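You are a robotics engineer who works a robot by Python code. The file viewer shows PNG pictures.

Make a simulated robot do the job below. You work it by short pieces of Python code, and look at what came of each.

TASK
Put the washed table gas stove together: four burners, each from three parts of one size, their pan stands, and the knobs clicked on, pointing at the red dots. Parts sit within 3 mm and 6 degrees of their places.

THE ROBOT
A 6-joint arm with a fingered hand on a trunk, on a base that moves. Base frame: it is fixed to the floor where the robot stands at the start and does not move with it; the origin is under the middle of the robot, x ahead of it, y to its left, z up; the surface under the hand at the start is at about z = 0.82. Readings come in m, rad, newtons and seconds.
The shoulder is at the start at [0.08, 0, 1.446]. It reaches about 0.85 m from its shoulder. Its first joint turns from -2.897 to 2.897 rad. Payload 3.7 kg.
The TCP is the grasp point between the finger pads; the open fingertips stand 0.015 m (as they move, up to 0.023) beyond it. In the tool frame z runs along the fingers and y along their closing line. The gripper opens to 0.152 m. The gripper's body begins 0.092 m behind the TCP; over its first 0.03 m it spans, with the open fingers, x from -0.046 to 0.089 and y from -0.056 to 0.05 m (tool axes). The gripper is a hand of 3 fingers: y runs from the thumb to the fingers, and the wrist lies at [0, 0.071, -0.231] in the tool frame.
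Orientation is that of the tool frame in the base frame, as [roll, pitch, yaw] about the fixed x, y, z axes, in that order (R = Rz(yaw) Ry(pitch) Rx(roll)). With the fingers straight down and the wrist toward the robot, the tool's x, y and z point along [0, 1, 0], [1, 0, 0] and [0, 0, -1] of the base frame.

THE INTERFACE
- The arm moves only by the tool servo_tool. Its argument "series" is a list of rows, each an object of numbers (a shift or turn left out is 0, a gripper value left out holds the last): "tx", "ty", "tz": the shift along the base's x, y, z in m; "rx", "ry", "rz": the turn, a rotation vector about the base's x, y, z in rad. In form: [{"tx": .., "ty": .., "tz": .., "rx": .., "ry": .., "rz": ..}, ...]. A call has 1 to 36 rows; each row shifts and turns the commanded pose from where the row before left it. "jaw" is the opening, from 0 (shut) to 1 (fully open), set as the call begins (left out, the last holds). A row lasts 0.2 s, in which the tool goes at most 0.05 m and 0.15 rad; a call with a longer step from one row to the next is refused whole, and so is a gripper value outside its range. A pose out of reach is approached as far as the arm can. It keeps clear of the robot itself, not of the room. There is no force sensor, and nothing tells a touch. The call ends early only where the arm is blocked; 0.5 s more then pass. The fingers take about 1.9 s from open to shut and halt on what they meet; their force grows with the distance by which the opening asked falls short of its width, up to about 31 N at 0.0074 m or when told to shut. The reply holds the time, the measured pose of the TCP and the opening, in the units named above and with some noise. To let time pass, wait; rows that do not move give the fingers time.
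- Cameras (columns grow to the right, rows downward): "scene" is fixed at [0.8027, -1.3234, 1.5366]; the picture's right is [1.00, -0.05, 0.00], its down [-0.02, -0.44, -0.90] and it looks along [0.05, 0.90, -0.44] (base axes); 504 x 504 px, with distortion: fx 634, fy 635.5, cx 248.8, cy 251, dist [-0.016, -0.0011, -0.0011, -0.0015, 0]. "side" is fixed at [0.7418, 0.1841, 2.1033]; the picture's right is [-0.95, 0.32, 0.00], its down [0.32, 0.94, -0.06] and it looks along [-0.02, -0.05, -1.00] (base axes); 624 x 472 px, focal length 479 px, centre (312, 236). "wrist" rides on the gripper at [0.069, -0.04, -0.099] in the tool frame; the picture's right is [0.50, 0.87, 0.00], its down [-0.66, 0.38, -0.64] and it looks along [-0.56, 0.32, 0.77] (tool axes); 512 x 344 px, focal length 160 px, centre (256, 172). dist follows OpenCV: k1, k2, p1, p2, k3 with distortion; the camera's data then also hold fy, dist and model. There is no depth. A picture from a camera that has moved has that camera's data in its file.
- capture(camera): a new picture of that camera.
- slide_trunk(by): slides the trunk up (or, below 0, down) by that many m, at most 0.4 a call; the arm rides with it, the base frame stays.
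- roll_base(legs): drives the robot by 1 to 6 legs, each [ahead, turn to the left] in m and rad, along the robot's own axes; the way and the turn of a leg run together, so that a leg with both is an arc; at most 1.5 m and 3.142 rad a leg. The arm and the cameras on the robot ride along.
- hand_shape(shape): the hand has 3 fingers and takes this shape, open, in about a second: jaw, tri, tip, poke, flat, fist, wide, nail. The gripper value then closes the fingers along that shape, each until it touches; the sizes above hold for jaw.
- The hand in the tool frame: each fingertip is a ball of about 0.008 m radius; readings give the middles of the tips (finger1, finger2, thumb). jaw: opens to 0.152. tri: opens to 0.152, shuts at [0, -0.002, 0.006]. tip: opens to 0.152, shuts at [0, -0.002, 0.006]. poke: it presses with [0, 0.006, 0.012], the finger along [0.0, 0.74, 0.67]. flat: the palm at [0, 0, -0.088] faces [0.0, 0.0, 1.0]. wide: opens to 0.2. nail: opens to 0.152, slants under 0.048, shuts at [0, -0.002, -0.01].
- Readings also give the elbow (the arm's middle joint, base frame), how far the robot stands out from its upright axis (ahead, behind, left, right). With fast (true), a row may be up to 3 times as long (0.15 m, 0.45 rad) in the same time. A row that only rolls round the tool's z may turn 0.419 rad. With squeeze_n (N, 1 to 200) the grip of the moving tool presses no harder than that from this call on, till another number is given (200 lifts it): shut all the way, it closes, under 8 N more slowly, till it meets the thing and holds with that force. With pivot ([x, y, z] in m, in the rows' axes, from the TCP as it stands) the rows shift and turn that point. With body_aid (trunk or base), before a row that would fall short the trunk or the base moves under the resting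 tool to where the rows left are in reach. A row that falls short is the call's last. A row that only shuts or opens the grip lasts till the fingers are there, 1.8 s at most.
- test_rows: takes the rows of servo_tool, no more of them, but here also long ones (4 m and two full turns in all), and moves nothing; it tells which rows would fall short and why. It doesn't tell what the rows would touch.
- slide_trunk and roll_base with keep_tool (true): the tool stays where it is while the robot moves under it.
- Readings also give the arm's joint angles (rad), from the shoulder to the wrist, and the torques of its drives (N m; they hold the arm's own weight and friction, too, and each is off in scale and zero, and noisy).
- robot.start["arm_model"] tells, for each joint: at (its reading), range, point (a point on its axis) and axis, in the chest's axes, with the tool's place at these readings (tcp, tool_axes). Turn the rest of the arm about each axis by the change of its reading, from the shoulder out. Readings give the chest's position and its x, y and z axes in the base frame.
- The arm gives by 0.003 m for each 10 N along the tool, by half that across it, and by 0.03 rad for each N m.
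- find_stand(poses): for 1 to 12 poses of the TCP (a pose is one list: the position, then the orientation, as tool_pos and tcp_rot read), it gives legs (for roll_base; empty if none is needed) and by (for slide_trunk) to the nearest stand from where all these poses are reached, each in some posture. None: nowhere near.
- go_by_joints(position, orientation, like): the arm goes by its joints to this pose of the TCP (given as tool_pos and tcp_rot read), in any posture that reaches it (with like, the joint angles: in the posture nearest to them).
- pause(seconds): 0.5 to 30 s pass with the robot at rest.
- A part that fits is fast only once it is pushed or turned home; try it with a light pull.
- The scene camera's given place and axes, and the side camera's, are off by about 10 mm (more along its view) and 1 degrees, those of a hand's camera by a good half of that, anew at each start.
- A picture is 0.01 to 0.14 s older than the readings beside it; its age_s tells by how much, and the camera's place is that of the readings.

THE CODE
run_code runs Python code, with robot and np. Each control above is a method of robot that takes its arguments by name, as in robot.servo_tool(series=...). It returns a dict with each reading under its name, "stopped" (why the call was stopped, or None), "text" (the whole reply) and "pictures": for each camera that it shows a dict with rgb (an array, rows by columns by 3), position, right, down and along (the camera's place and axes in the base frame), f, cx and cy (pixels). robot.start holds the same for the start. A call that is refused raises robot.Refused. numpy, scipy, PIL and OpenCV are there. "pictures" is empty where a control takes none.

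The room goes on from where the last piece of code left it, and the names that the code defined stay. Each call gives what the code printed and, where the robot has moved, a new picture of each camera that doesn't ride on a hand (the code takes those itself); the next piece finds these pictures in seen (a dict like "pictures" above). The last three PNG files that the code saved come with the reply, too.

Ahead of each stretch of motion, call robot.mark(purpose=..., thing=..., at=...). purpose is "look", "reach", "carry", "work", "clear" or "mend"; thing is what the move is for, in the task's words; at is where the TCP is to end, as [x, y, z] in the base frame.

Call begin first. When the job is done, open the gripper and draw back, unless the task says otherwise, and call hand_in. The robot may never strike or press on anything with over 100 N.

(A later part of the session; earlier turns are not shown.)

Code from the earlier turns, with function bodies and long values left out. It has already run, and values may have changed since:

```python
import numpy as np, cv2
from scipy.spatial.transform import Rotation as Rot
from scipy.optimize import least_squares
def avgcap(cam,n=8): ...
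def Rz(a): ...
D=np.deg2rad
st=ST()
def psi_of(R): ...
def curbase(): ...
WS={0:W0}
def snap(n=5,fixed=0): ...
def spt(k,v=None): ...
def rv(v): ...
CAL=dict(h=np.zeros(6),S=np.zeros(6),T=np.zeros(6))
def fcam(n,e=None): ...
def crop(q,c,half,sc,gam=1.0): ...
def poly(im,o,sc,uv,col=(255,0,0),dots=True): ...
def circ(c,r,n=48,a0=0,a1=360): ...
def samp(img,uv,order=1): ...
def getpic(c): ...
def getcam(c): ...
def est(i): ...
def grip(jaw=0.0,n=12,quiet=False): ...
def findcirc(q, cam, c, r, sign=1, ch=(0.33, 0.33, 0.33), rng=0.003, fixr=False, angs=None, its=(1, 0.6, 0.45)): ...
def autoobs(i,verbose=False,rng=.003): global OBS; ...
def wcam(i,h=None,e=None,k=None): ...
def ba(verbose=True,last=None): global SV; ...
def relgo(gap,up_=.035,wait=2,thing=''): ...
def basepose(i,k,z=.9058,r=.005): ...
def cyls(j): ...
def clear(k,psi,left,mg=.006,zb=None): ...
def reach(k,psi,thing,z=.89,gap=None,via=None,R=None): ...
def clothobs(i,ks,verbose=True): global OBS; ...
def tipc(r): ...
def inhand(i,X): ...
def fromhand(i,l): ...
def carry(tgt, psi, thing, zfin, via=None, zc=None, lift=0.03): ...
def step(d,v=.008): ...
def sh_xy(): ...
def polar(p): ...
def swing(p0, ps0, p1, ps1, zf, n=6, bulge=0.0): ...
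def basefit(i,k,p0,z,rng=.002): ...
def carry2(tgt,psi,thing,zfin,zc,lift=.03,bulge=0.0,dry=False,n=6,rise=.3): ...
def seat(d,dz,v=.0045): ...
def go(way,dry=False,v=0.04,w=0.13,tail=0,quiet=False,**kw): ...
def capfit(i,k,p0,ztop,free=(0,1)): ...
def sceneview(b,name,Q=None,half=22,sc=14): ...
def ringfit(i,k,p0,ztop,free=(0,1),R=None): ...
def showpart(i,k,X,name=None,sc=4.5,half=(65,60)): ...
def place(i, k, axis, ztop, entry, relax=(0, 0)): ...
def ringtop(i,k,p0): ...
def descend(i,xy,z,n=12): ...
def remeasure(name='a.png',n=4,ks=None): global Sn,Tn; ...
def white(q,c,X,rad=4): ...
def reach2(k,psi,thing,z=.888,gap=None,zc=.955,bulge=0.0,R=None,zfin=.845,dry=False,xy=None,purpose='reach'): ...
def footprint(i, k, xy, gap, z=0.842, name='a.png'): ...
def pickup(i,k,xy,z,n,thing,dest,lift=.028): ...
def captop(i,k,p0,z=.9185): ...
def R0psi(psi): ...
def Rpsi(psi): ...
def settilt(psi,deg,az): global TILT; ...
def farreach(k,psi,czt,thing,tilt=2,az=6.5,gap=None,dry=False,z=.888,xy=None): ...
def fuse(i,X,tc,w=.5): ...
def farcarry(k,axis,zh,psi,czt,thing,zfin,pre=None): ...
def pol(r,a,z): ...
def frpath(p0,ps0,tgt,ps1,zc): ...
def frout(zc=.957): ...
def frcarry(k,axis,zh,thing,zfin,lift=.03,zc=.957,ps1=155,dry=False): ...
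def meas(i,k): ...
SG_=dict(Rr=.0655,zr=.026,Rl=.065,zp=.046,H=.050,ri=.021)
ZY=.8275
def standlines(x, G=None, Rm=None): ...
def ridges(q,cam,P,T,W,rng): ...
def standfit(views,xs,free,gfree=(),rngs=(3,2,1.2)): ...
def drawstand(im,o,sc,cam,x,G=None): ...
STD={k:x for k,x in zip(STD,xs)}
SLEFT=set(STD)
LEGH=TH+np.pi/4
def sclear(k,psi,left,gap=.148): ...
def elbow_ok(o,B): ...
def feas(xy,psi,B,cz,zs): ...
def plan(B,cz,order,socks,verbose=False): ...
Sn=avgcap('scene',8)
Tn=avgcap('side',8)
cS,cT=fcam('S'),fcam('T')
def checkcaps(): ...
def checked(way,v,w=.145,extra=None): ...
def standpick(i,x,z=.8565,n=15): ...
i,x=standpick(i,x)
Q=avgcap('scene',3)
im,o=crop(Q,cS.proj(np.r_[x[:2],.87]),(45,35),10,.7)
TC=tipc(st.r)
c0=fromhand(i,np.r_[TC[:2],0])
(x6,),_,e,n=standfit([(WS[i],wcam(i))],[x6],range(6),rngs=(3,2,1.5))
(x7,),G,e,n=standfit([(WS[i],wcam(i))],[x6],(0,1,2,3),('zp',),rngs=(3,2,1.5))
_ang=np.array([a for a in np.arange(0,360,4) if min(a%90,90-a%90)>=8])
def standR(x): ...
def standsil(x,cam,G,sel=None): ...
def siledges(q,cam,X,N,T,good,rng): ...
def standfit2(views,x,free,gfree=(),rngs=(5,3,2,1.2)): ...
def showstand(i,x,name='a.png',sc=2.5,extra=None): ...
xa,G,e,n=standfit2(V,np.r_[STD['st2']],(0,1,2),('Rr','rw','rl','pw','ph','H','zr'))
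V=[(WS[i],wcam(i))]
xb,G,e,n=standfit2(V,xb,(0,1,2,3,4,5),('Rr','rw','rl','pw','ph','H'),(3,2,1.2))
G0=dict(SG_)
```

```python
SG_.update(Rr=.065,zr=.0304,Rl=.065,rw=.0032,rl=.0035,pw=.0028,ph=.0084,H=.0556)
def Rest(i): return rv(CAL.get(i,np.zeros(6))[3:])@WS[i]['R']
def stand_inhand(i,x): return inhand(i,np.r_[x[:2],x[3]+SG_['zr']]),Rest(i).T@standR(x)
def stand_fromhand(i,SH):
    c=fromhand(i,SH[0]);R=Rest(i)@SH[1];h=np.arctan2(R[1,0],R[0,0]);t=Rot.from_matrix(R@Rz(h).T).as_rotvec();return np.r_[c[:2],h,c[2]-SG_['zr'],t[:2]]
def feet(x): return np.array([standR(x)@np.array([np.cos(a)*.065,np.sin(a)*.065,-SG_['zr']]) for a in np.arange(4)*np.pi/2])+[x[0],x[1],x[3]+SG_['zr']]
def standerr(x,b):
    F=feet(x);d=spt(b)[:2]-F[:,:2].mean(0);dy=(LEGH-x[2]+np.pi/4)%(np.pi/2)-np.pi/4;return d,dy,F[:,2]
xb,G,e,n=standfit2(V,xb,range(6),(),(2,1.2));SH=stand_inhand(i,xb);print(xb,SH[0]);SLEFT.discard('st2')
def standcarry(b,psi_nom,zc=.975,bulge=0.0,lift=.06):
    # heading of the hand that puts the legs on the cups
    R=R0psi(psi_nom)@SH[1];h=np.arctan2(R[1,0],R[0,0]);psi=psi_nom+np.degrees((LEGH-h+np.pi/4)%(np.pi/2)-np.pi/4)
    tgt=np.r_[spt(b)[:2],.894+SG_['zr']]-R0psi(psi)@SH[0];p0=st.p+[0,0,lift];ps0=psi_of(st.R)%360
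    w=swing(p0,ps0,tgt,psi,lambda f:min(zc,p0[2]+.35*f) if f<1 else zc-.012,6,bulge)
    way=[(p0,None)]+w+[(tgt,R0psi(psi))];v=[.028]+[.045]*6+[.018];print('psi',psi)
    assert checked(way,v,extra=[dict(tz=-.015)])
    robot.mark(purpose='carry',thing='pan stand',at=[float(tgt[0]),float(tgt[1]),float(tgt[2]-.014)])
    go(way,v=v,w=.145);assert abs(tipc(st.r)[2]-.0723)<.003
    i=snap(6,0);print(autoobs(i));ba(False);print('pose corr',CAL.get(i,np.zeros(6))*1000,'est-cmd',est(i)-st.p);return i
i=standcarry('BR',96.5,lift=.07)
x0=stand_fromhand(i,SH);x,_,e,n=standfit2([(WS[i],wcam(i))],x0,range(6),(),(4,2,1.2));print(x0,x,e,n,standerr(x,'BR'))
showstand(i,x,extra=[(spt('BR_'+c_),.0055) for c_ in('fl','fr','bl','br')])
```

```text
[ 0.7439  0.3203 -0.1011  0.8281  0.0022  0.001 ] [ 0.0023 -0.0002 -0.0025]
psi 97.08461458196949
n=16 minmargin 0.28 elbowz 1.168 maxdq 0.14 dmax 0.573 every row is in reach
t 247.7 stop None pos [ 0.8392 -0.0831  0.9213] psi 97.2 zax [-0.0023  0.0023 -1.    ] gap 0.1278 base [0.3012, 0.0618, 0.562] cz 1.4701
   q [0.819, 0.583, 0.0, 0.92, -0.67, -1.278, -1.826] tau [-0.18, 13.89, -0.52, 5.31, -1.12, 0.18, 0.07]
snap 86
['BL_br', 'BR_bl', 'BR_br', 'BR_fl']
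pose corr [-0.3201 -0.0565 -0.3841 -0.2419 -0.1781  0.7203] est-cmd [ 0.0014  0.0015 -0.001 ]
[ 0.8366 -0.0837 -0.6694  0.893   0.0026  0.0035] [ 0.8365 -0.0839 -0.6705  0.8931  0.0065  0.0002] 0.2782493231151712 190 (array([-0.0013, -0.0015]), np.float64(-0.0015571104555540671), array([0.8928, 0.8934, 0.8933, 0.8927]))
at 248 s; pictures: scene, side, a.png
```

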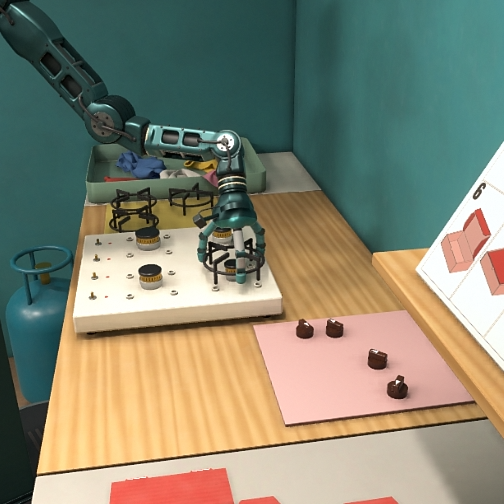

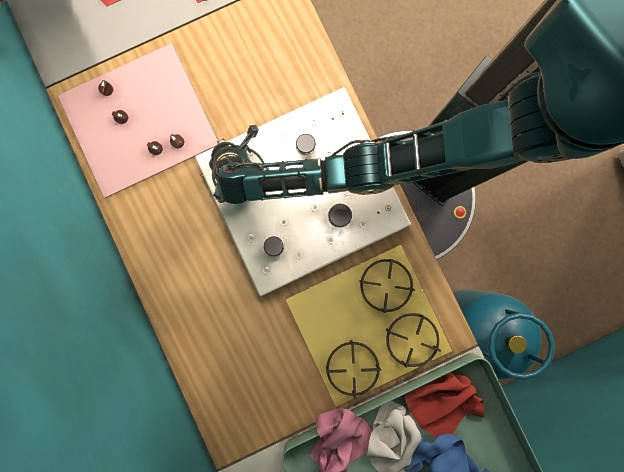

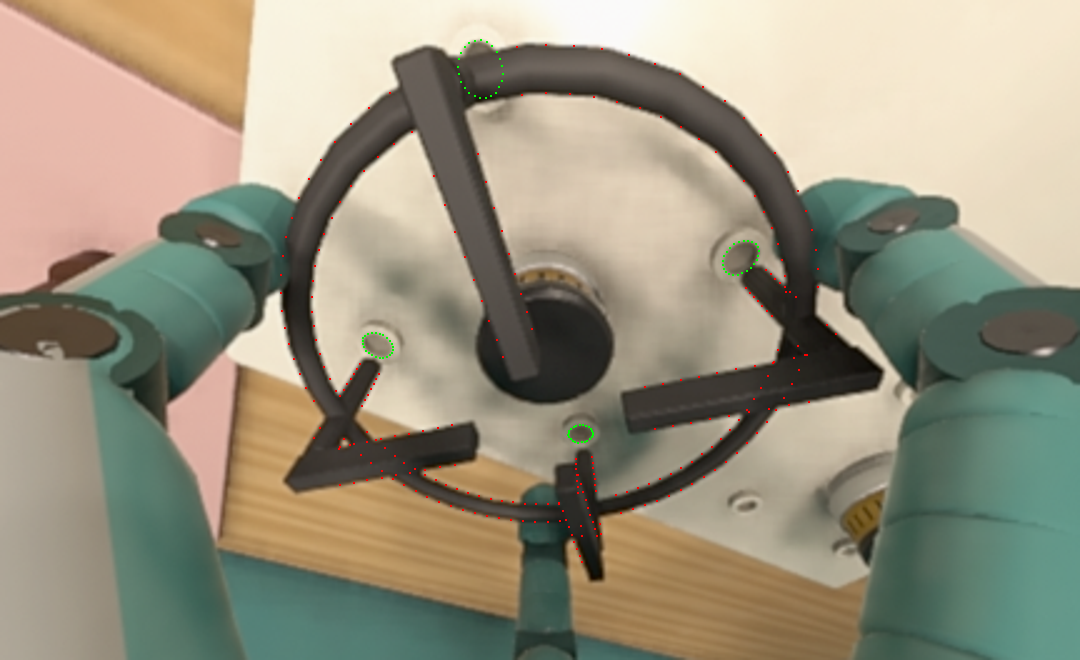

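```python
import inspect
print(st.p, psi_of(st.R), x, i)
```

```text
[ 0.8375 -0.0846  0.9219] 97.08461458196949 [ 0.8365 -0.0839 -0.6705  0.8931  0.0065  0.0002] 86
at 248 s; pictures: none, as the robot has not moved
```

```python
i=step([-.0013,-.0015,-.0055])
x0=x.copy();x0[:2]+=[-.0013,-.0015];x0[3]-=.0055
x,G,e,n=standfit2([(WS[i],wcam(i))],x0,range(6),(),(3,2,1.2))
print(x,e,n,standerr(x,'BR'))
showstand(i,x,extra=[(spt('BR_'+k),.0055) for k in ('fl','fr','bl','br')])
```

```text
t 248.4 stop None pos [ 0.8384 -0.0855  0.9156] psi 97.2 zax [-0.0023  0.0023 -1.    ] gap 0.1278 base [0.3012, 0.0618, 0.562] cz 1.4714
   q [0.824, 0.586, 0.0, 0.895, -0.674, -1.258, -1.815] tau [0.49, 14.3, -0.37, 4.79, -1.12, 0.11, -0.04]
snap 87
pose corr [-0.4084  0.3233  0.2608  0.0783  0.0087  0.1082] est [ 0.838  -0.0852  0.9159]
[ 0.8356 -0.0859 -0.6715  0.8879  0.0072  0.0002] 0.21852327617630501 191 (array([-0.0004,  0.0005]), np.float64(-0.0005591639185271724), array([0.8876, 0.8883, 0.8882, 0.8876]))
at 248 s; pictures: scene, side, a.png
```

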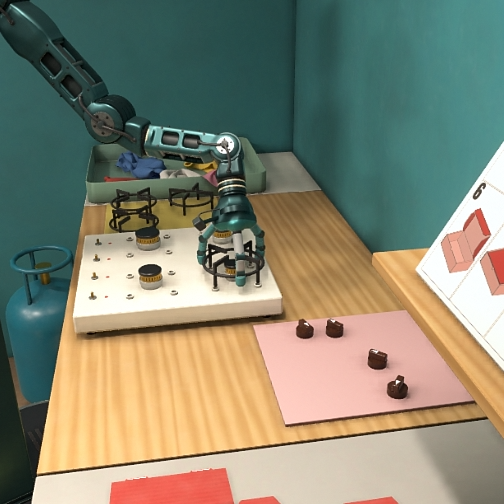

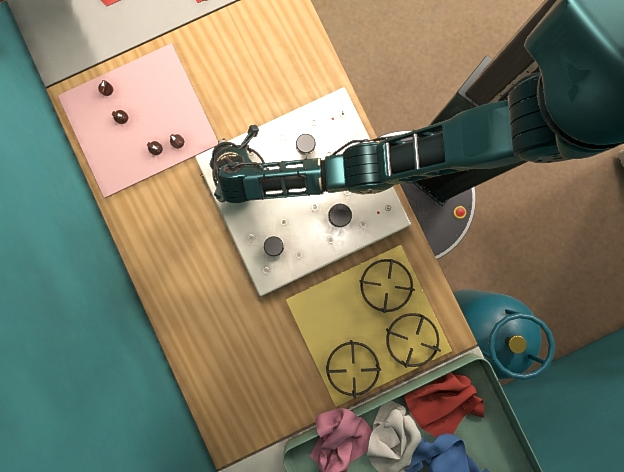

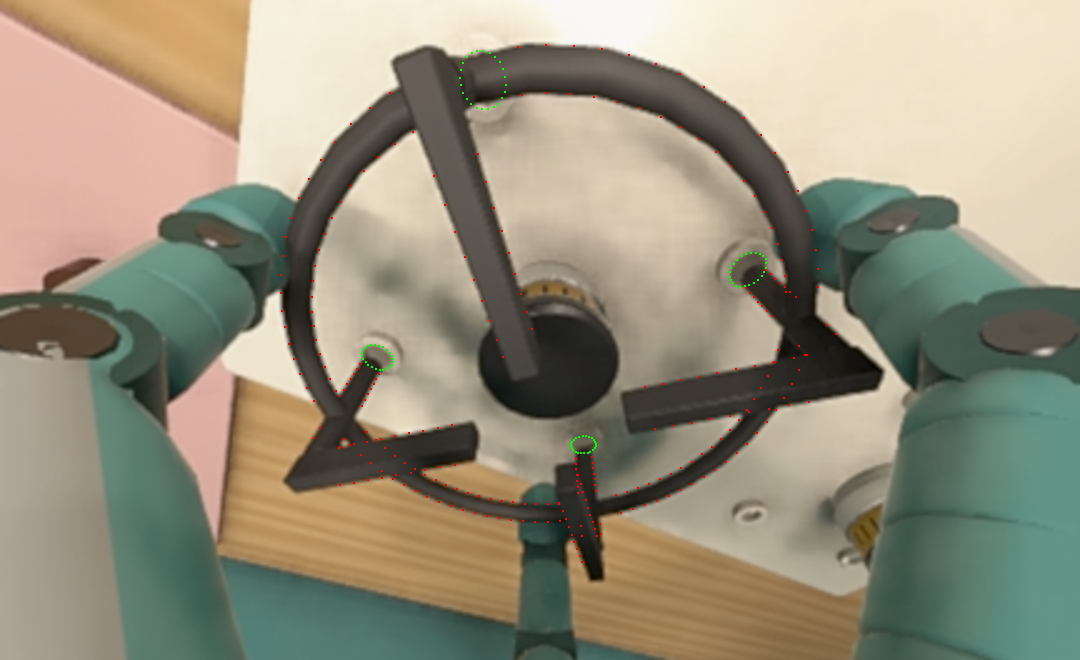

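```python
i=seat([-.0003,.0004],-.0072)
x0=x.copy();x0[3]-=.007
x,G,e,n=standfit2([(WS[i],wcam(i))],x0,range(6),(),(3,2,1.2))
print(x,e,n,standerr(x,'BR'))
showstand(i,x,extra=[(spt('BR_'+k),.0055) for k in ('fl','fr','bl','br')])
```

```text
t 249.5 stop None pos [ 0.8393 -0.0847  0.9086] psi 97.2 zax [-0.0023  0.0023 -1.    ] gap 0.1278 base [0.3012, 0.0618, 0.562] cz 1.4714
   q [0.82, 0.597, 0.0, 0.848, -0.682, -1.23, -1.789] tau [0.24, 14.16, -0.59, 5.33, -0.99, 0.13, -0.01]
snap 88
est [ 0.8388 -0.0844  0.9089] est-cmd [ 0.003   0.0014 -0.0003] tips [ 0.0039 -0.0018  0.072 ]
[ 0.8364 -0.0851 -0.6714  0.881   0.0079 -0.0011] 0.27496950670004305 190 (array([-0.0012, -0.0005]), np.float64(-0.0006569960079279014), array([0.8807, 0.8814, 0.8812, 0.8805]))
at 250 s; pictures: scene, side, a.png
```

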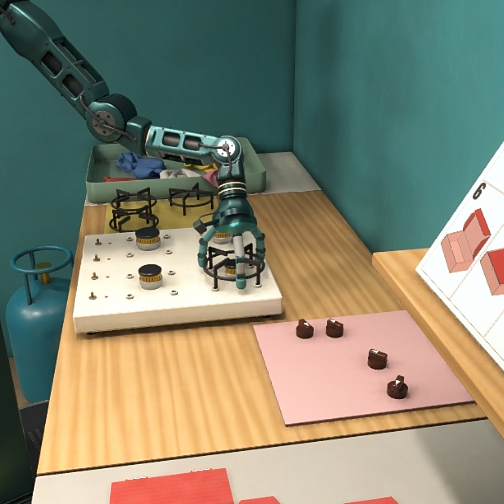

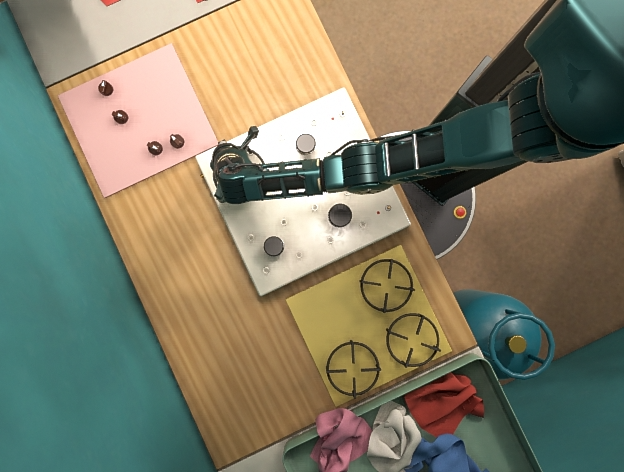

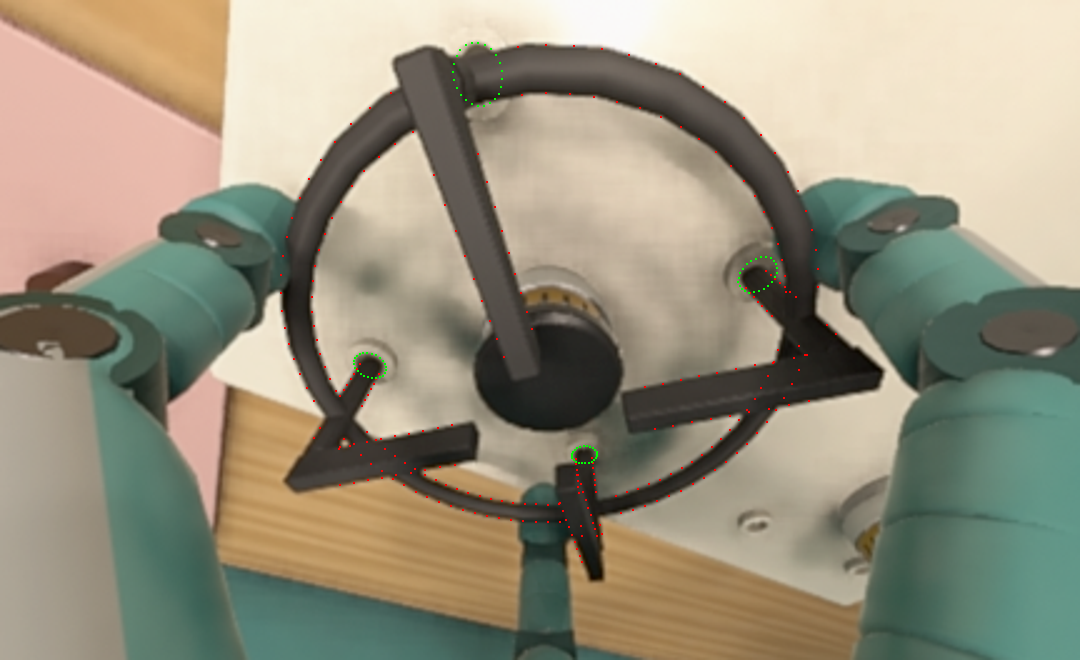

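```python
print(STD,SLEFT,SG_)
print(curbase())
```

```text
{'st1': array([ 0.5739,  0.3011, -0.4809,  0.8275]), 'st2': array([ 0.743 ,  0.3199, -0.0993,  0.8275]), 'st3': array([ 0.5569,  0.4545, -0.6741,  0.8275]), 'st4': array([ 0.7261,  0.4732, -0.2903,  0.8275])} {'st3', 'st1', 'st4'} {'Rr': 0.065, 'zr': 0.0304, 'Rl': 0.065, 'zp': 0.05121497345487933, 'H': 0.0556, 'ri': 0.021, 'rw': 0.0032, 'rl': 0.0035, 'pw': 0.0028, 'ph': 0.0084}
((0.3012, 0.0618, 0.562), 1.4714)
at 250 s; pictures: none, as the robot has not moved
```

```python
def restands():
    global Sn,Tn,cS,cT
    Sn=avgcap('scene',6);Tn=avgcap('side',6);cS=fcam('S');cT=fcam('T');ks=sorted(SLEFT)
    xs,G,e,n=standfit([(Sn,cS),(Tn,cT)],[STD[k] for k in ks],(0,1,2))
    for k,x_ in zip(ks,xs): print(k,(x_-STD[k])[:2]*1000,np.degrees(x_[2]-STD[k][2]))
    return dict(zip(ks,xs))
new=restands()
B,cz=curbase()
STD0=dict(STD);STD.pop('st2')
import itertools
for order in itertools.permutations(sorted(SLEFT)):
    for socks in (('FR','BL','FL'),('BL','FR','FL')):
        print(order,socks,round(plan(B,cz,order,socks),3))
```

```text
st1 [0.2529 0.2134] 0.0051697720931153926
st3 [ 0.3002 -0.0422] -0.0016885278795499802
st4 [ 0.3043 -0.0646] -0.012036758902594723
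('st1', 'st3', 'st4') ('FR', 'BL', 'FL') 0.023
('st1', 'st3', 'st4') ('BL', 'FR', 'FL') 0.023
('st1', 'st4', 'st3') ('FR', 'BL', 'FL') 0.197
('st1', 'st4', 'st3') ('BL', 'FR', 'FL') 0.201
('st3', 'st1', 'st4') ('FR', 'BL', 'FL') -9
('st3', 'st1', 'st4') ('BL', 'FR', 'FL') -9
('st3', 'st4', 'st1') ('FR', 'BL', 'FL') -9
('st3', 'st4', 'st1') ('BL', 'FR', 'FL') -9
('st4', 'st1', 'st3') ('FR', 'BL', 'FL') 0.201
('st4', 'st1', 'st3') ('BL', 'FR', 'FL') 0.197
('st4', 'st3', 'st1') ('FR', 'BL', 'FL') -9
('st4', 'st3', 'st1') ('BL', 'FR', 'FL') -9
at 250 s; pictures: none, as the robot has not moved
```

```python
for k in new: STD[k]=new[k]
plan(B,cz,('st1','st4','st3'),('FR','BL','FL'),True)
def standreach(k,psi,up_=.06,zc=.975,zh=.912,bulge=0.0):
    # let go, rise, swing to a hover over stand k
    p0=st.p+[0,0,up_];ps0=psi_of(st.R)%360;tgt=np.r_[STD[k][:2],zh]
    w=swing(p0,ps0,tgt,psi,lambda f:max(zc,p0[2]) if f<.8 else (zc-.012 if f<1 else zc-.03),6,bulge)
    way=w+[(tgt,R0psi(psi))];v=[.045]*6+[.02]
    assert checked([(p0,None)]+way,[.02]+v,extra=[dict(tz=-.04),dict(tz=-.016)])
    relgo(.150,up_,wait=2,thing='pan stand')
    j=snap(6,0)
    robot.mark(purpose='reach',thing='pan stand',at=[float(tgt[0]),float(tgt[1]),.8565])
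    go(way,v=v,w=.145,jaw=.149/.152)
    i=snap(6,0)
    x,G,e,n=standfit2([(WS[i],wcam(i))],np.r_[STD[k]],(0,1,2))
    print('fit',x,e,n,'vs fixed',(x[:2]-STD[k][:2])*1000,np.degrees(x[2]-STD[k][2]),'est-cmd',est(i)-st.p,'tips',tipc(st.r))
    return j,i,x
j,i,x=standreach('st1',197.4)
showstand(i,x)
autoobs(j);ba(False)
xs_,G,e,n=standfit2([(WS[j],wcam(j))],np.r_[spt('BR')[:2],LEGH-np.pi/2,.880],range(6));print('placed',xs_,e,n,standerr(xs_,'BR'));showstand(j,xs_,'b.png')
```

```text
(np.float64(0.2697122293866129), 'st1', 'FR', np.float64(197.5), np.float64(96.5), 26, np.float64(0.37), np.float64(0.47))
(np.float64(0.19733271794677532), 'st4', 'BL', np.float64(208.4), np.float64(96.5), 19, np.float64(0.25), np.float64(0.23))
(np.float64(0.2730350858554172), 'st3', 'FL', np.float64(216.4), np.float64(126.5), 28, np.float64(0.37), np.float64(0.38))
n=19 minmargin 0.46 elbowz 1.128 maxdq 0.12 dmax 0.578 every row is in reach
t 252.4 stop None pos [ 0.8373 -0.0843  0.9689] psi 97.2 zax [-0.0023  0.0023 -1.    ] gap 0.1517 base [0.3012, 0.0618, 0.562] cz 1.4693
   q [0.819, 0.562, 0.0, 1.14, -0.644, -1.433, -1.951] tau [0.06, 13.63, -0.17, 4.92, -0.86, 0.14, -0.03]
snap 89
t 255.9 stop None pos [0.5745 0.3035 0.9118] psi -162.4 zax [ 0.0012  0.0014 -1.    ] gap 0.1504 base [0.3012, 0.0618, 0.562] cz 1.4693
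   q [-0.337, -0.22, 0.0, 1.972, -0.4, -1.173, -2.503] tau [0.8, 3.05, -0.14, 4.54, -0.61, 0.58, 0.02]
snap 90
fit [ 0.572   0.3006 -0.4868  0.8275  0.      0.    ] 0.2995316261327037 235 vs fixed [-2.1046 -0.6579] -0.3422728403777538 est-cmd [ 0.0004  0.0022 -0.0002] tips [ 0.0001 -0.0005  0.0824]
placed [ 0.8363 -0.0857 -0.6726  0.8789 -0.     -0.0008] 0.2617783660735107 224 (array([-0.0012,  0.0004]), np.float64(0.0004934367045872357), array([0.8789, 0.8789, 0.8789, 0.8789]))
at 256 s; pictures: scene, side, a.png, b.png
```

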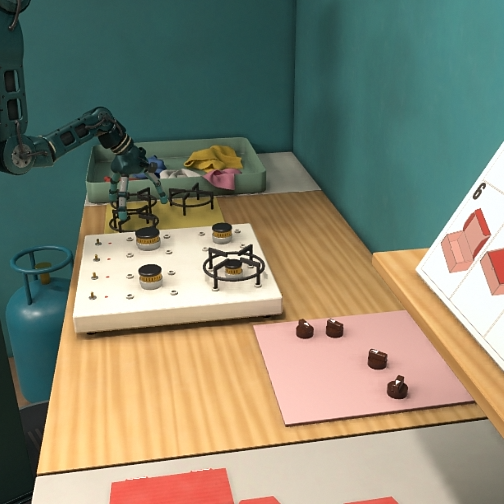

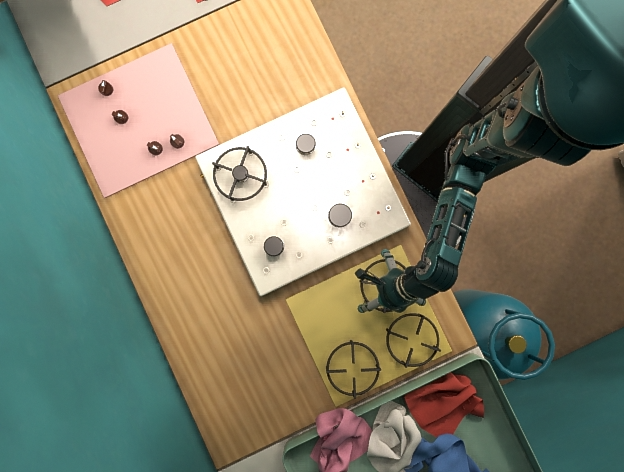

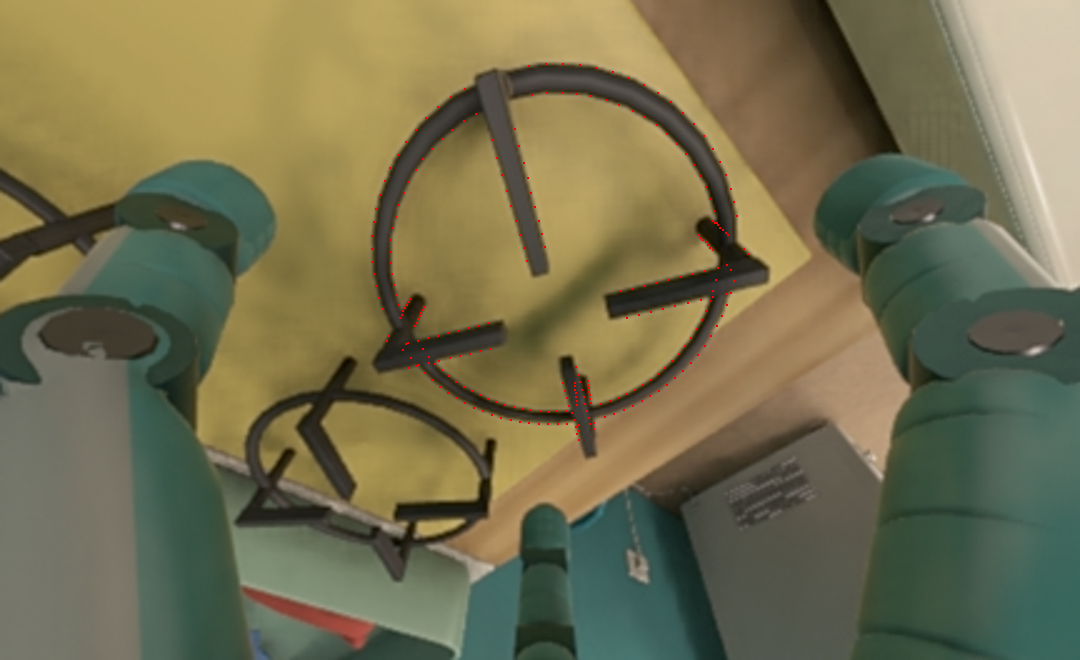

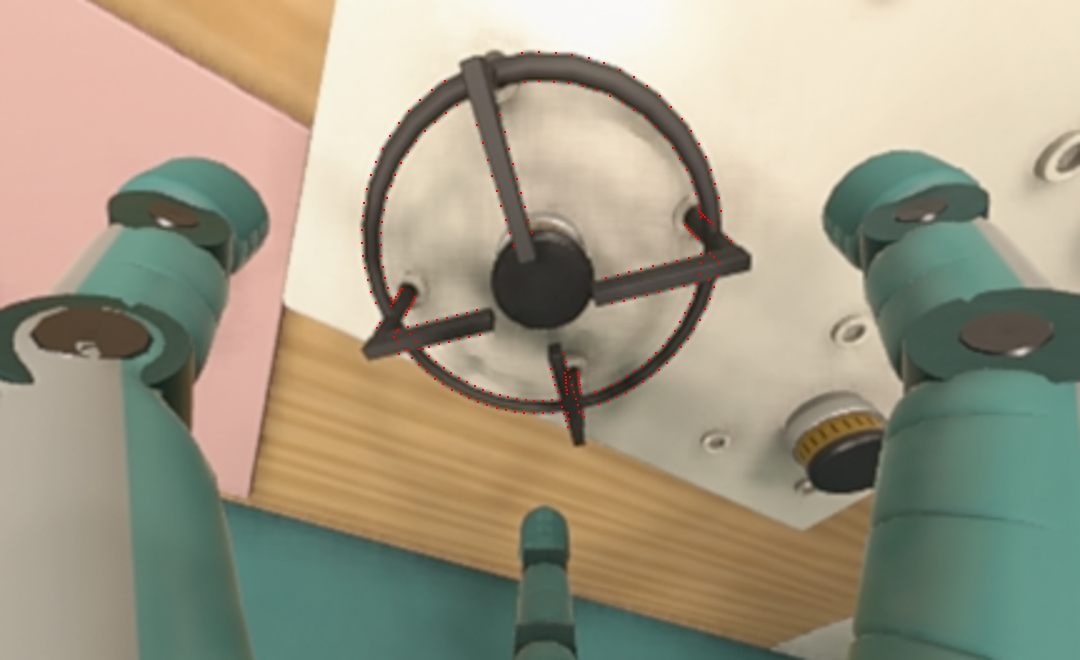

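```python
def standpick2(i,x,z=.8565,n=15):
    e=est(i)-st.p;p1=np.r_[st.p[:2]+x[:2]-est(i)[:2]+.5*e[:2],z]
    go([(p1+[0,0,.04],None),(p1,None)],v=[.016,.016]);grip(0,n,True);i=snap(6,0)
    tc=tipc(st.r);print('tips',tc,'est-cmd',est(i)-st.p)
    x2,_,e,n=standfit2([(WS[i],wcam(i))],x,range(6),(),(8,5,3));x2,_,e,n=standfit2([(WS[i],wcam(i))],x2,range(6),(),(2,1.2))
    print('after grip',x2,(x2-x)[:2]*1000,np.degrees(x2[2]-x[2]),e,n)
    return i,x2
i,xb=standpick2(i,x);showstand(i,xb)
SHold=SH;SH=stand_inhand(i,xb);print(SHold[0],SH[0])
```

```text
t 257.3 stop None pos [0.5732 0.3016 0.8546] psi -162.3 zax [ 0.0001  0.0011 -1.    ] gap 0.1504 base [0.3012, 0.0618, 0.562] cz 1.4693
   q [-0.339, -0.218, 0.0, 1.758, -0.447, -0.981, -2.403] tau [0.63, 3.4, -0.24, 4.28, -0.7, 0.54, 0.0]
tips [[0.0618, 0.0354, 0.0062], [-0.0627, 0.0363, 0.0058], [-0.0002, -0.0748, 0.0071]] gap 0.1303
snap 91
tips [-0.0007 -0.002   0.0728] est-cmd [ 0.0012  0.002  -0.0021]
after grip [ 0.5736  0.3012 -0.4893  0.826  -0.003   0.0006] [1.5378 0.5056] -0.14377718235668524 0.2994558348299359 195
[ 0.0023 -0.0002 -0.0025] [ 0.0005 -0.0004 -0.002 ]
at 259 s; pictures: scene, side, a.png
```

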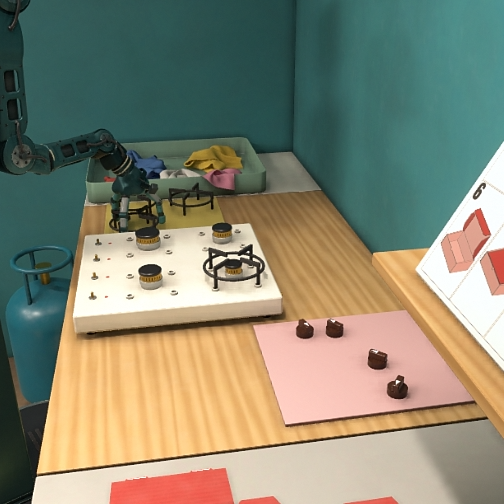

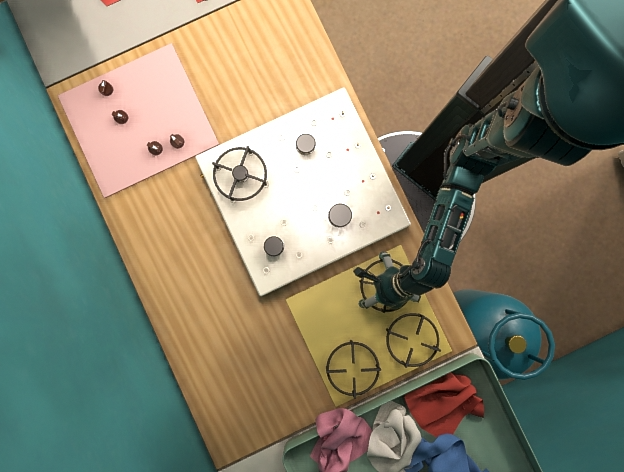

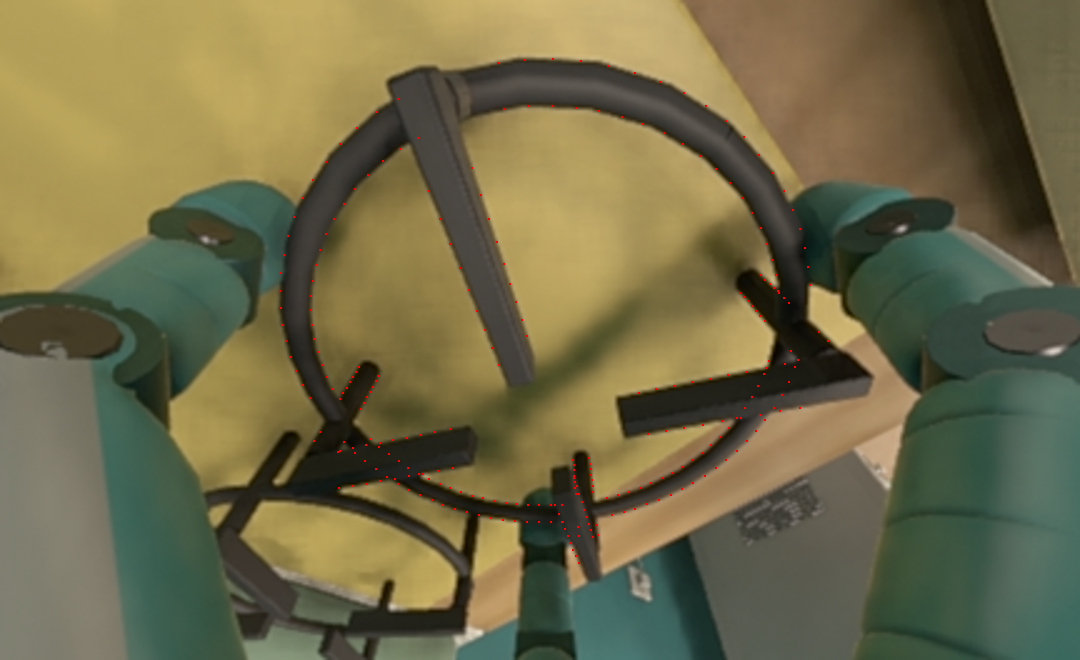

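```python
SLEFT.discard('st1')
i=standcarry('FR',96.5,lift=.07)
def standmeas(i,b,rngs=(5,3,2,1.2)):
    x,G,e,n=standfit2([(WS[i],wcam(i))],stand_fromhand(i,SH),range(6),(),rngs)
    print(x,e,n,standerr(x,b));showstand(i,x,extra=[(spt(b+'_'+k),.0055) for k in ('fl','fr','bl','br')]);return x
x=standmeas(i,'FR')
```

```text
psi 97.10480035726276
n=18 minmargin 0.41 elbowz 1.126 maxdq 0.11 dmax 0.444 every row is in reach
t 262.7 stop None pos [ 0.6589 -0.1035  0.9216] psi 97.4 zax [ 0.0008  0.0017 -1.    ] gap 0.1273 base [0.3012, 0.0618, 0.562] cz 1.4701
   q [1.025, 0.044, 0.0, 1.742, -0.574, -1.382, -2.168] tau [0.15, 6.64, -0.35, 5.05, -1.14, 0.54, 0.05]
snap 92
['FR_br', 'FR_fl', 'dot1']
pose corr [ 0.4531 -0.2928  0.1264 -0.0795 -0.196   0.364 ] est-cmd [ 0.0026  0.0013 -0.0006]
[ 0.6589 -0.1045 -2.2389  0.8943  0.0128 -0.0039] 0.31006022203378014 198 (array([-0.0026, -0.0013]), np.float64(-0.004003579718905748), array([0.8935, 0.894 , 0.8951, 0.8946]))
at 263 s; pictures: scene, side, a.png
```

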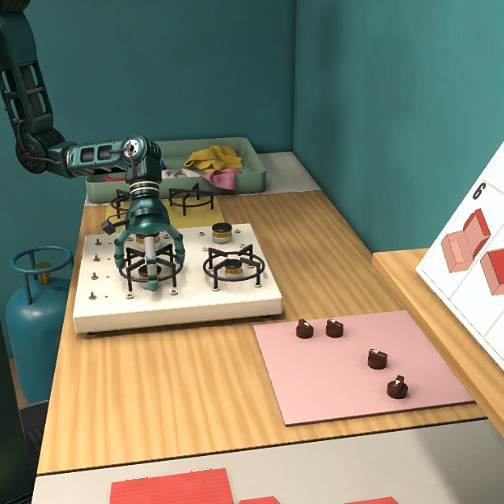

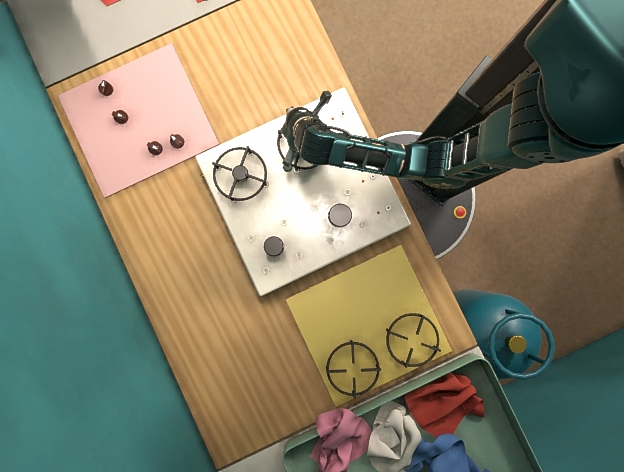

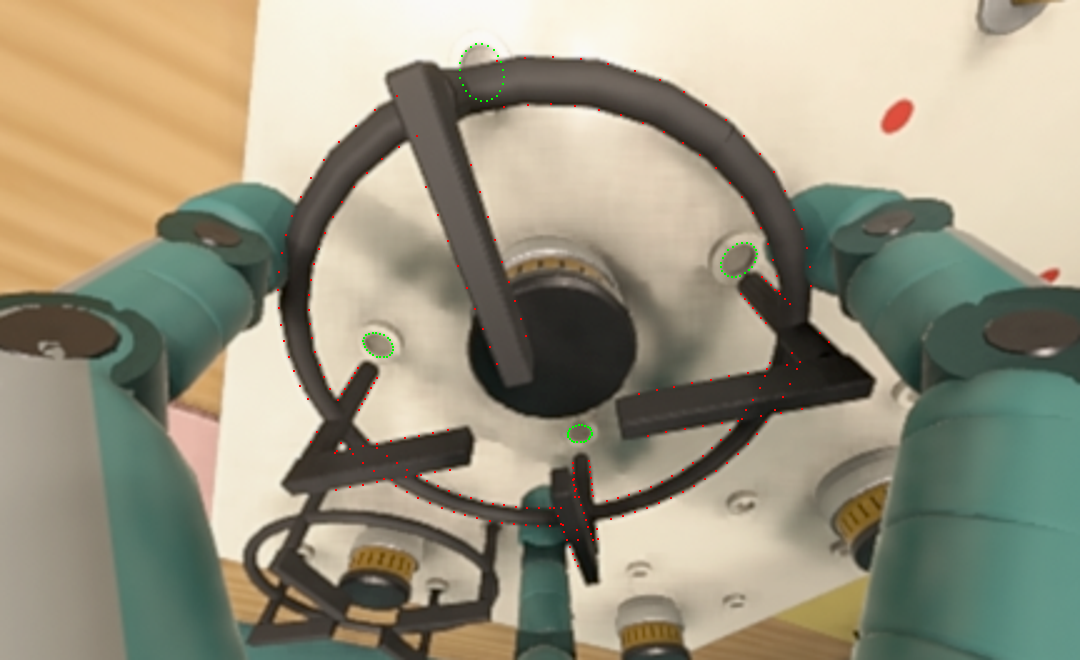

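```python
SH=stand_inhand(i,x)
i=step([-.0024,-.0012,-.0067]);x=standmeas(i,'FR',(3,2,1.2))
```

```text
t 263.4 stop None pos [ 0.6566 -0.1046  0.9135] psi 97.4 zax [ 0.0028  0.002  -1.    ] gap 0.1273 base [0.3012, 0.0618, 0.562] cz 1.4701
   q [1.035, 0.037, 0.0, 1.724, -0.572, -1.356, -2.162] tau [0.39, 7.41, -0.47, 5.26, -0.97, 0.52, 0.04]
snap 93
pose corr [-0.305  -0.4842  0.7631 -0.1383  0.1927 -0.2225] est [ 0.6563 -0.1051  0.9143]
[ 0.6558 -0.1059 -2.2396  0.8868  0.0138 -0.0058] 0.296005802401636 198 (array([0.0004, 0.    ]), np.float64(-0.0033006304672129616), array([0.8859, 0.8866, 0.8878, 0.8871]))
at 263 s; pictures: scene, side, a.png
```

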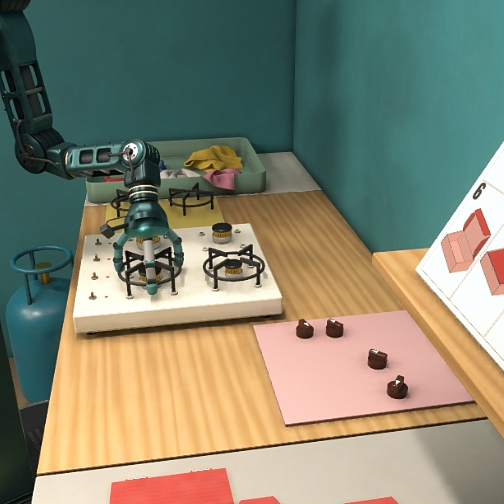

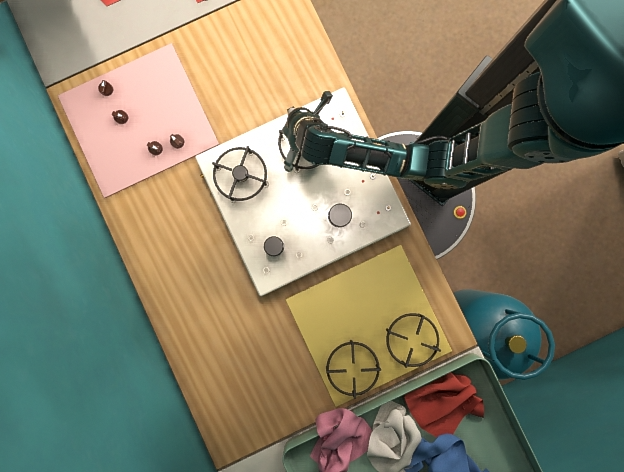

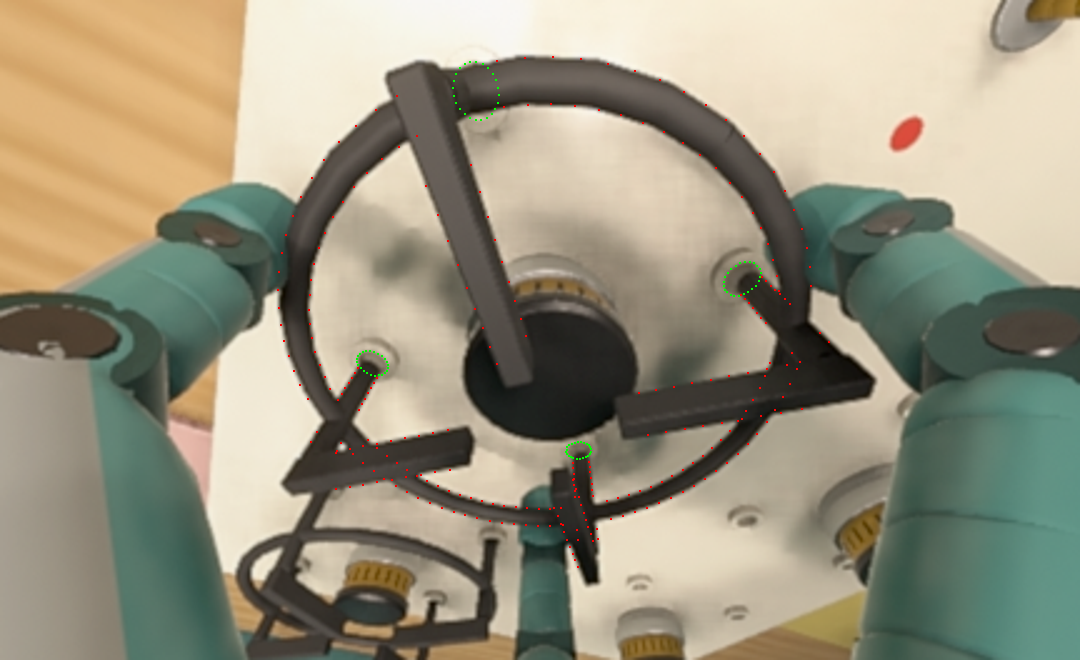

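```python
SH=stand_inhand(i,x)
i=seat([0,0],-.0063);x=standmeas(i,'FR',(3,2,1.2))
```

```text
t 264.3 stop None pos [ 0.6578 -0.1059  0.9071] psi 97.4 zax [ 0.0008  0.0017 -1.    ] gap 0.1273 base [0.3012, 0.0618, 0.562] cz 1.4701
   q [1.033, 0.037, 0.0, 1.698, -0.576, -1.335, -2.149] tau [0.63, 7.9, 0.17, 5.73, -0.91, 0.42, 0.07]
snap 94
est [ 0.6568 -0.1051  0.9076] est-cmd [ 0.0024  0.0011 -0.0018] tips [ 0.0011 -0.0027  0.0716]
[ 0.6563 -0.1059 -2.2391  0.8801  0.0138 -0.0034] 0.30227049003574435 201 (array([0., 0.]), np.float64(-0.003786806347743976), array([0.8793, 0.8798, 0.881 , 0.8805]))
at 264 s; pictures: scene, side, a.png
```

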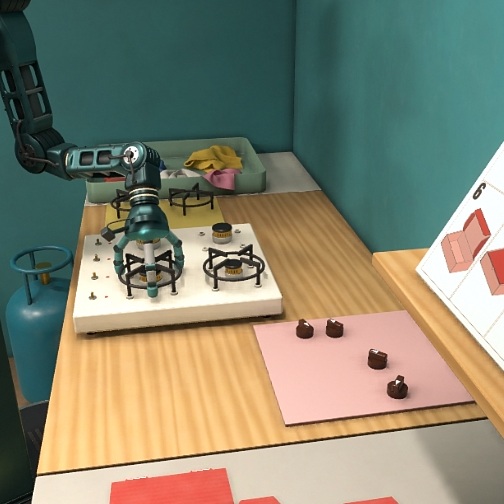

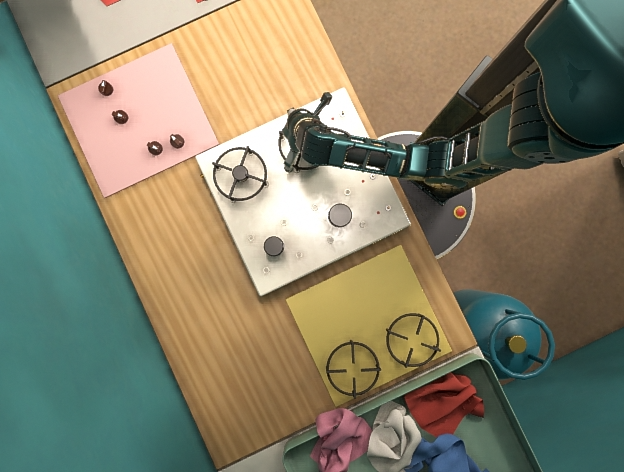

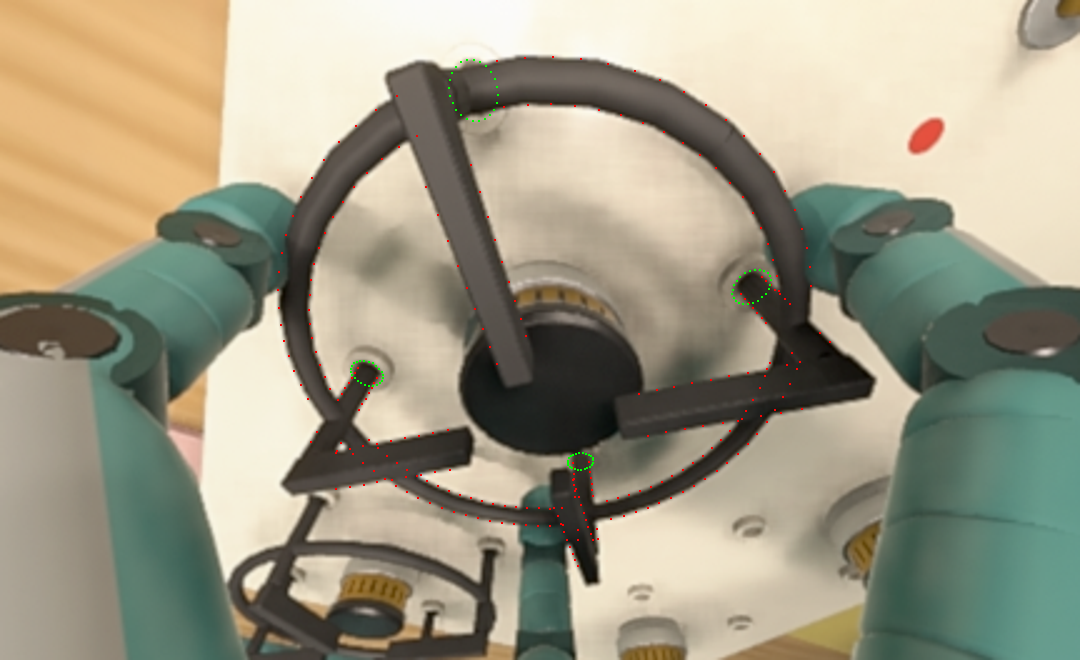

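```python
new=restands()
j,i,x=standreach('st4',208.4)
showstand(i,x)
def placed(j,b):
    autoobs(j);ba(False)
    xs_,G,e,n=standfit2([(WS[j],wcam(j))],np.r_[spt(b)[:2],LEGH-np.pi/2,.880],range(6));print('placed',xs_,e,n,standerr(xs_,b));showstand(j,xs_,'b.png')
placed(j,'FR')
```

```text
st3 [ 0.0219 -0.0501] -0.07952385477771377
st4 [-0.0366 -0.1008] 0.038404047034799924
n=21 minmargin 0.28 elbowz 1.130 maxdq 0.10 dmax 0.554 every row is in reach
t 267.2 stop None pos [ 0.6568 -0.1047  0.9709] psi 97.5 zax [ 0.0031 -0.0002 -1.    ] gap 0.151 base [0.3012, 0.0618, 0.562] cz 1.4703
   q [1.03, 0.063, 0.0, 1.906, -0.562, -1.532, -2.271] tau [1.07, 7.85, 0.04, 4.6, -0.7, 0.35, -0.05]
snap 95
t 271.3 stop None pos [0.7279 0.4741 0.9094] psi -151.2 zax [-0.0023 -0.0012 -1.    ] gap 0.149 base [0.3012, 0.0618, 0.562] cz 1.4703
   q [-0.279, 0.475, 0.0, 1.07, -0.279, -0.897, -2.698] tau [0.26, 12.74, -0.07, 4.75, -0.58, 0.64, 0.05]
snap 96
fit [ 0.7248  0.472  -0.2922  0.8275  0.      0.    ] 0.3639272598199141 223 vs fixed [-1.5438 -1.1586] -0.09814617742754565 est-cmd [ 0.0015  0.0009 -0.0026] tips [-0.0004 -0.0002  0.0826]
placed [ 0.6565 -0.1061 -0.6673  0.879  -0.0029 -0.0005] 0.27787107382851983 234 (array([-0.0001,  0.0007]), np.float64(-0.004746566124710139), array([0.8792, 0.8789, 0.8789, 0.8791]))
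at 271 s; pictures: scene, side, a.png, b.png
```

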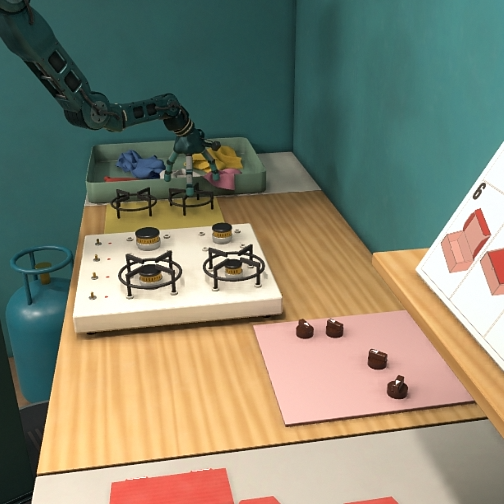

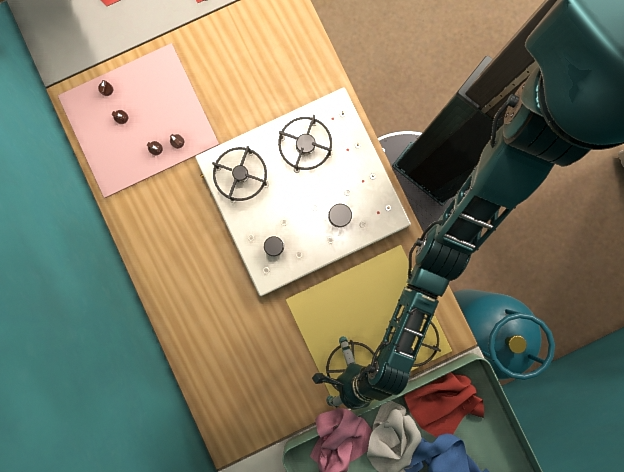

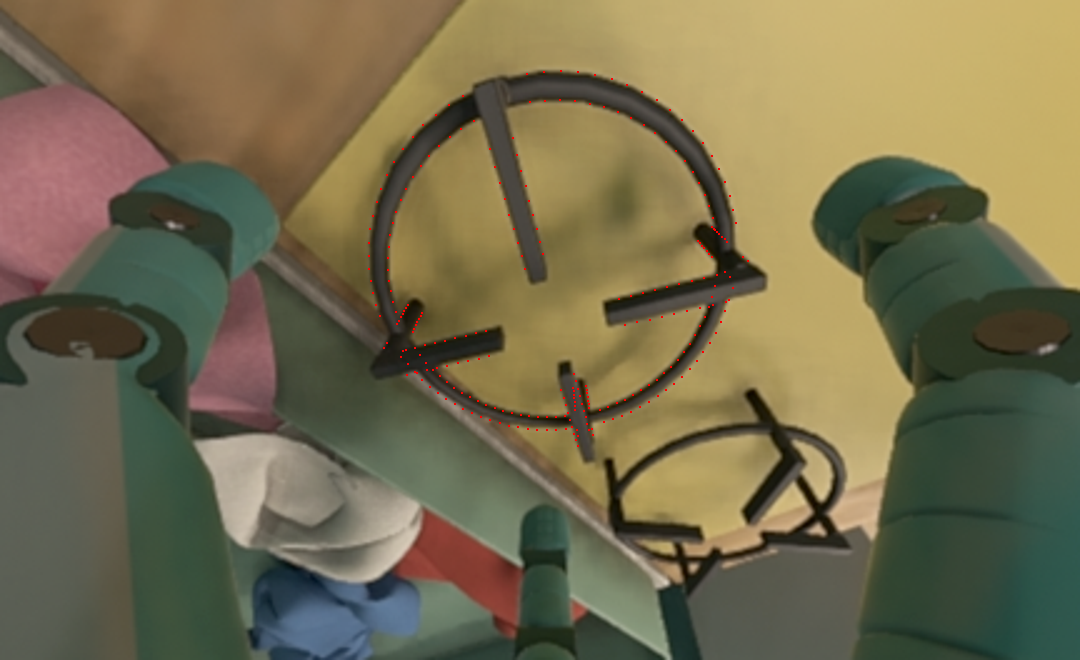

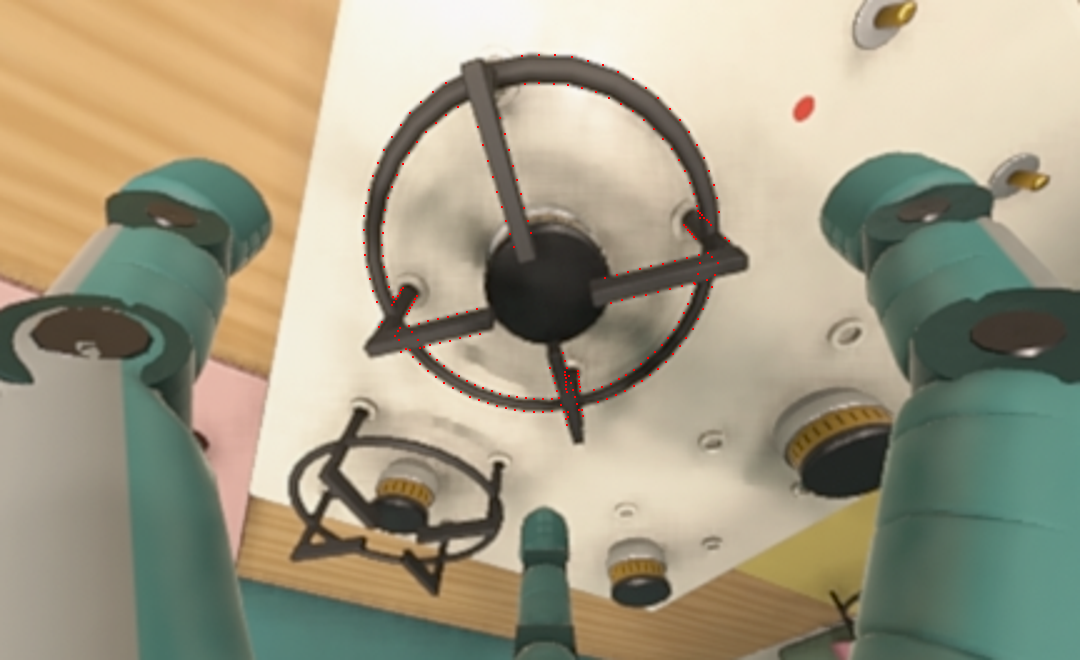

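```python
i,xb=standpick2(i,x,z=.858);showstand(i,xb)
SH=stand_inhand(i,xb);print(SH[0])
```

```text
t 272.6 stop None pos [0.7295 0.474  0.8569] psi -151.2 zax [-0.0023 -0.0012 -1.    ] gap 0.149 base [0.3012, 0.0618, 0.562] cz 1.4703
   q [-0.278, 0.545, 0.0, 0.738, -0.363, -0.646, -2.583] tau [0.32, 12.38, -0.25, 5.11, -0.5, 0.4, -0.12]
!! err [ 0.0054  0.0024 -0.0011] None
tips [[0.0639, 0.0375, 0.0072], [-0.064, 0.036, 0.0064], [-0.0003, -0.0704, 0.0063]] gap 0.1332
snap 97
tips [0.0004 0.0023 0.0727] est-cmd [ 0.0044  0.0021 -0.0014]
after grip [ 0.7256  0.4727 -0.2913  0.8272  0.0013 -0.0006] [0.7424 0.6608] 0.05000761588186657 0.21855401477362496 205
[-0.0005  0.003  -0.001 ]
at 274 s; pictures: scene, side, a.png
```

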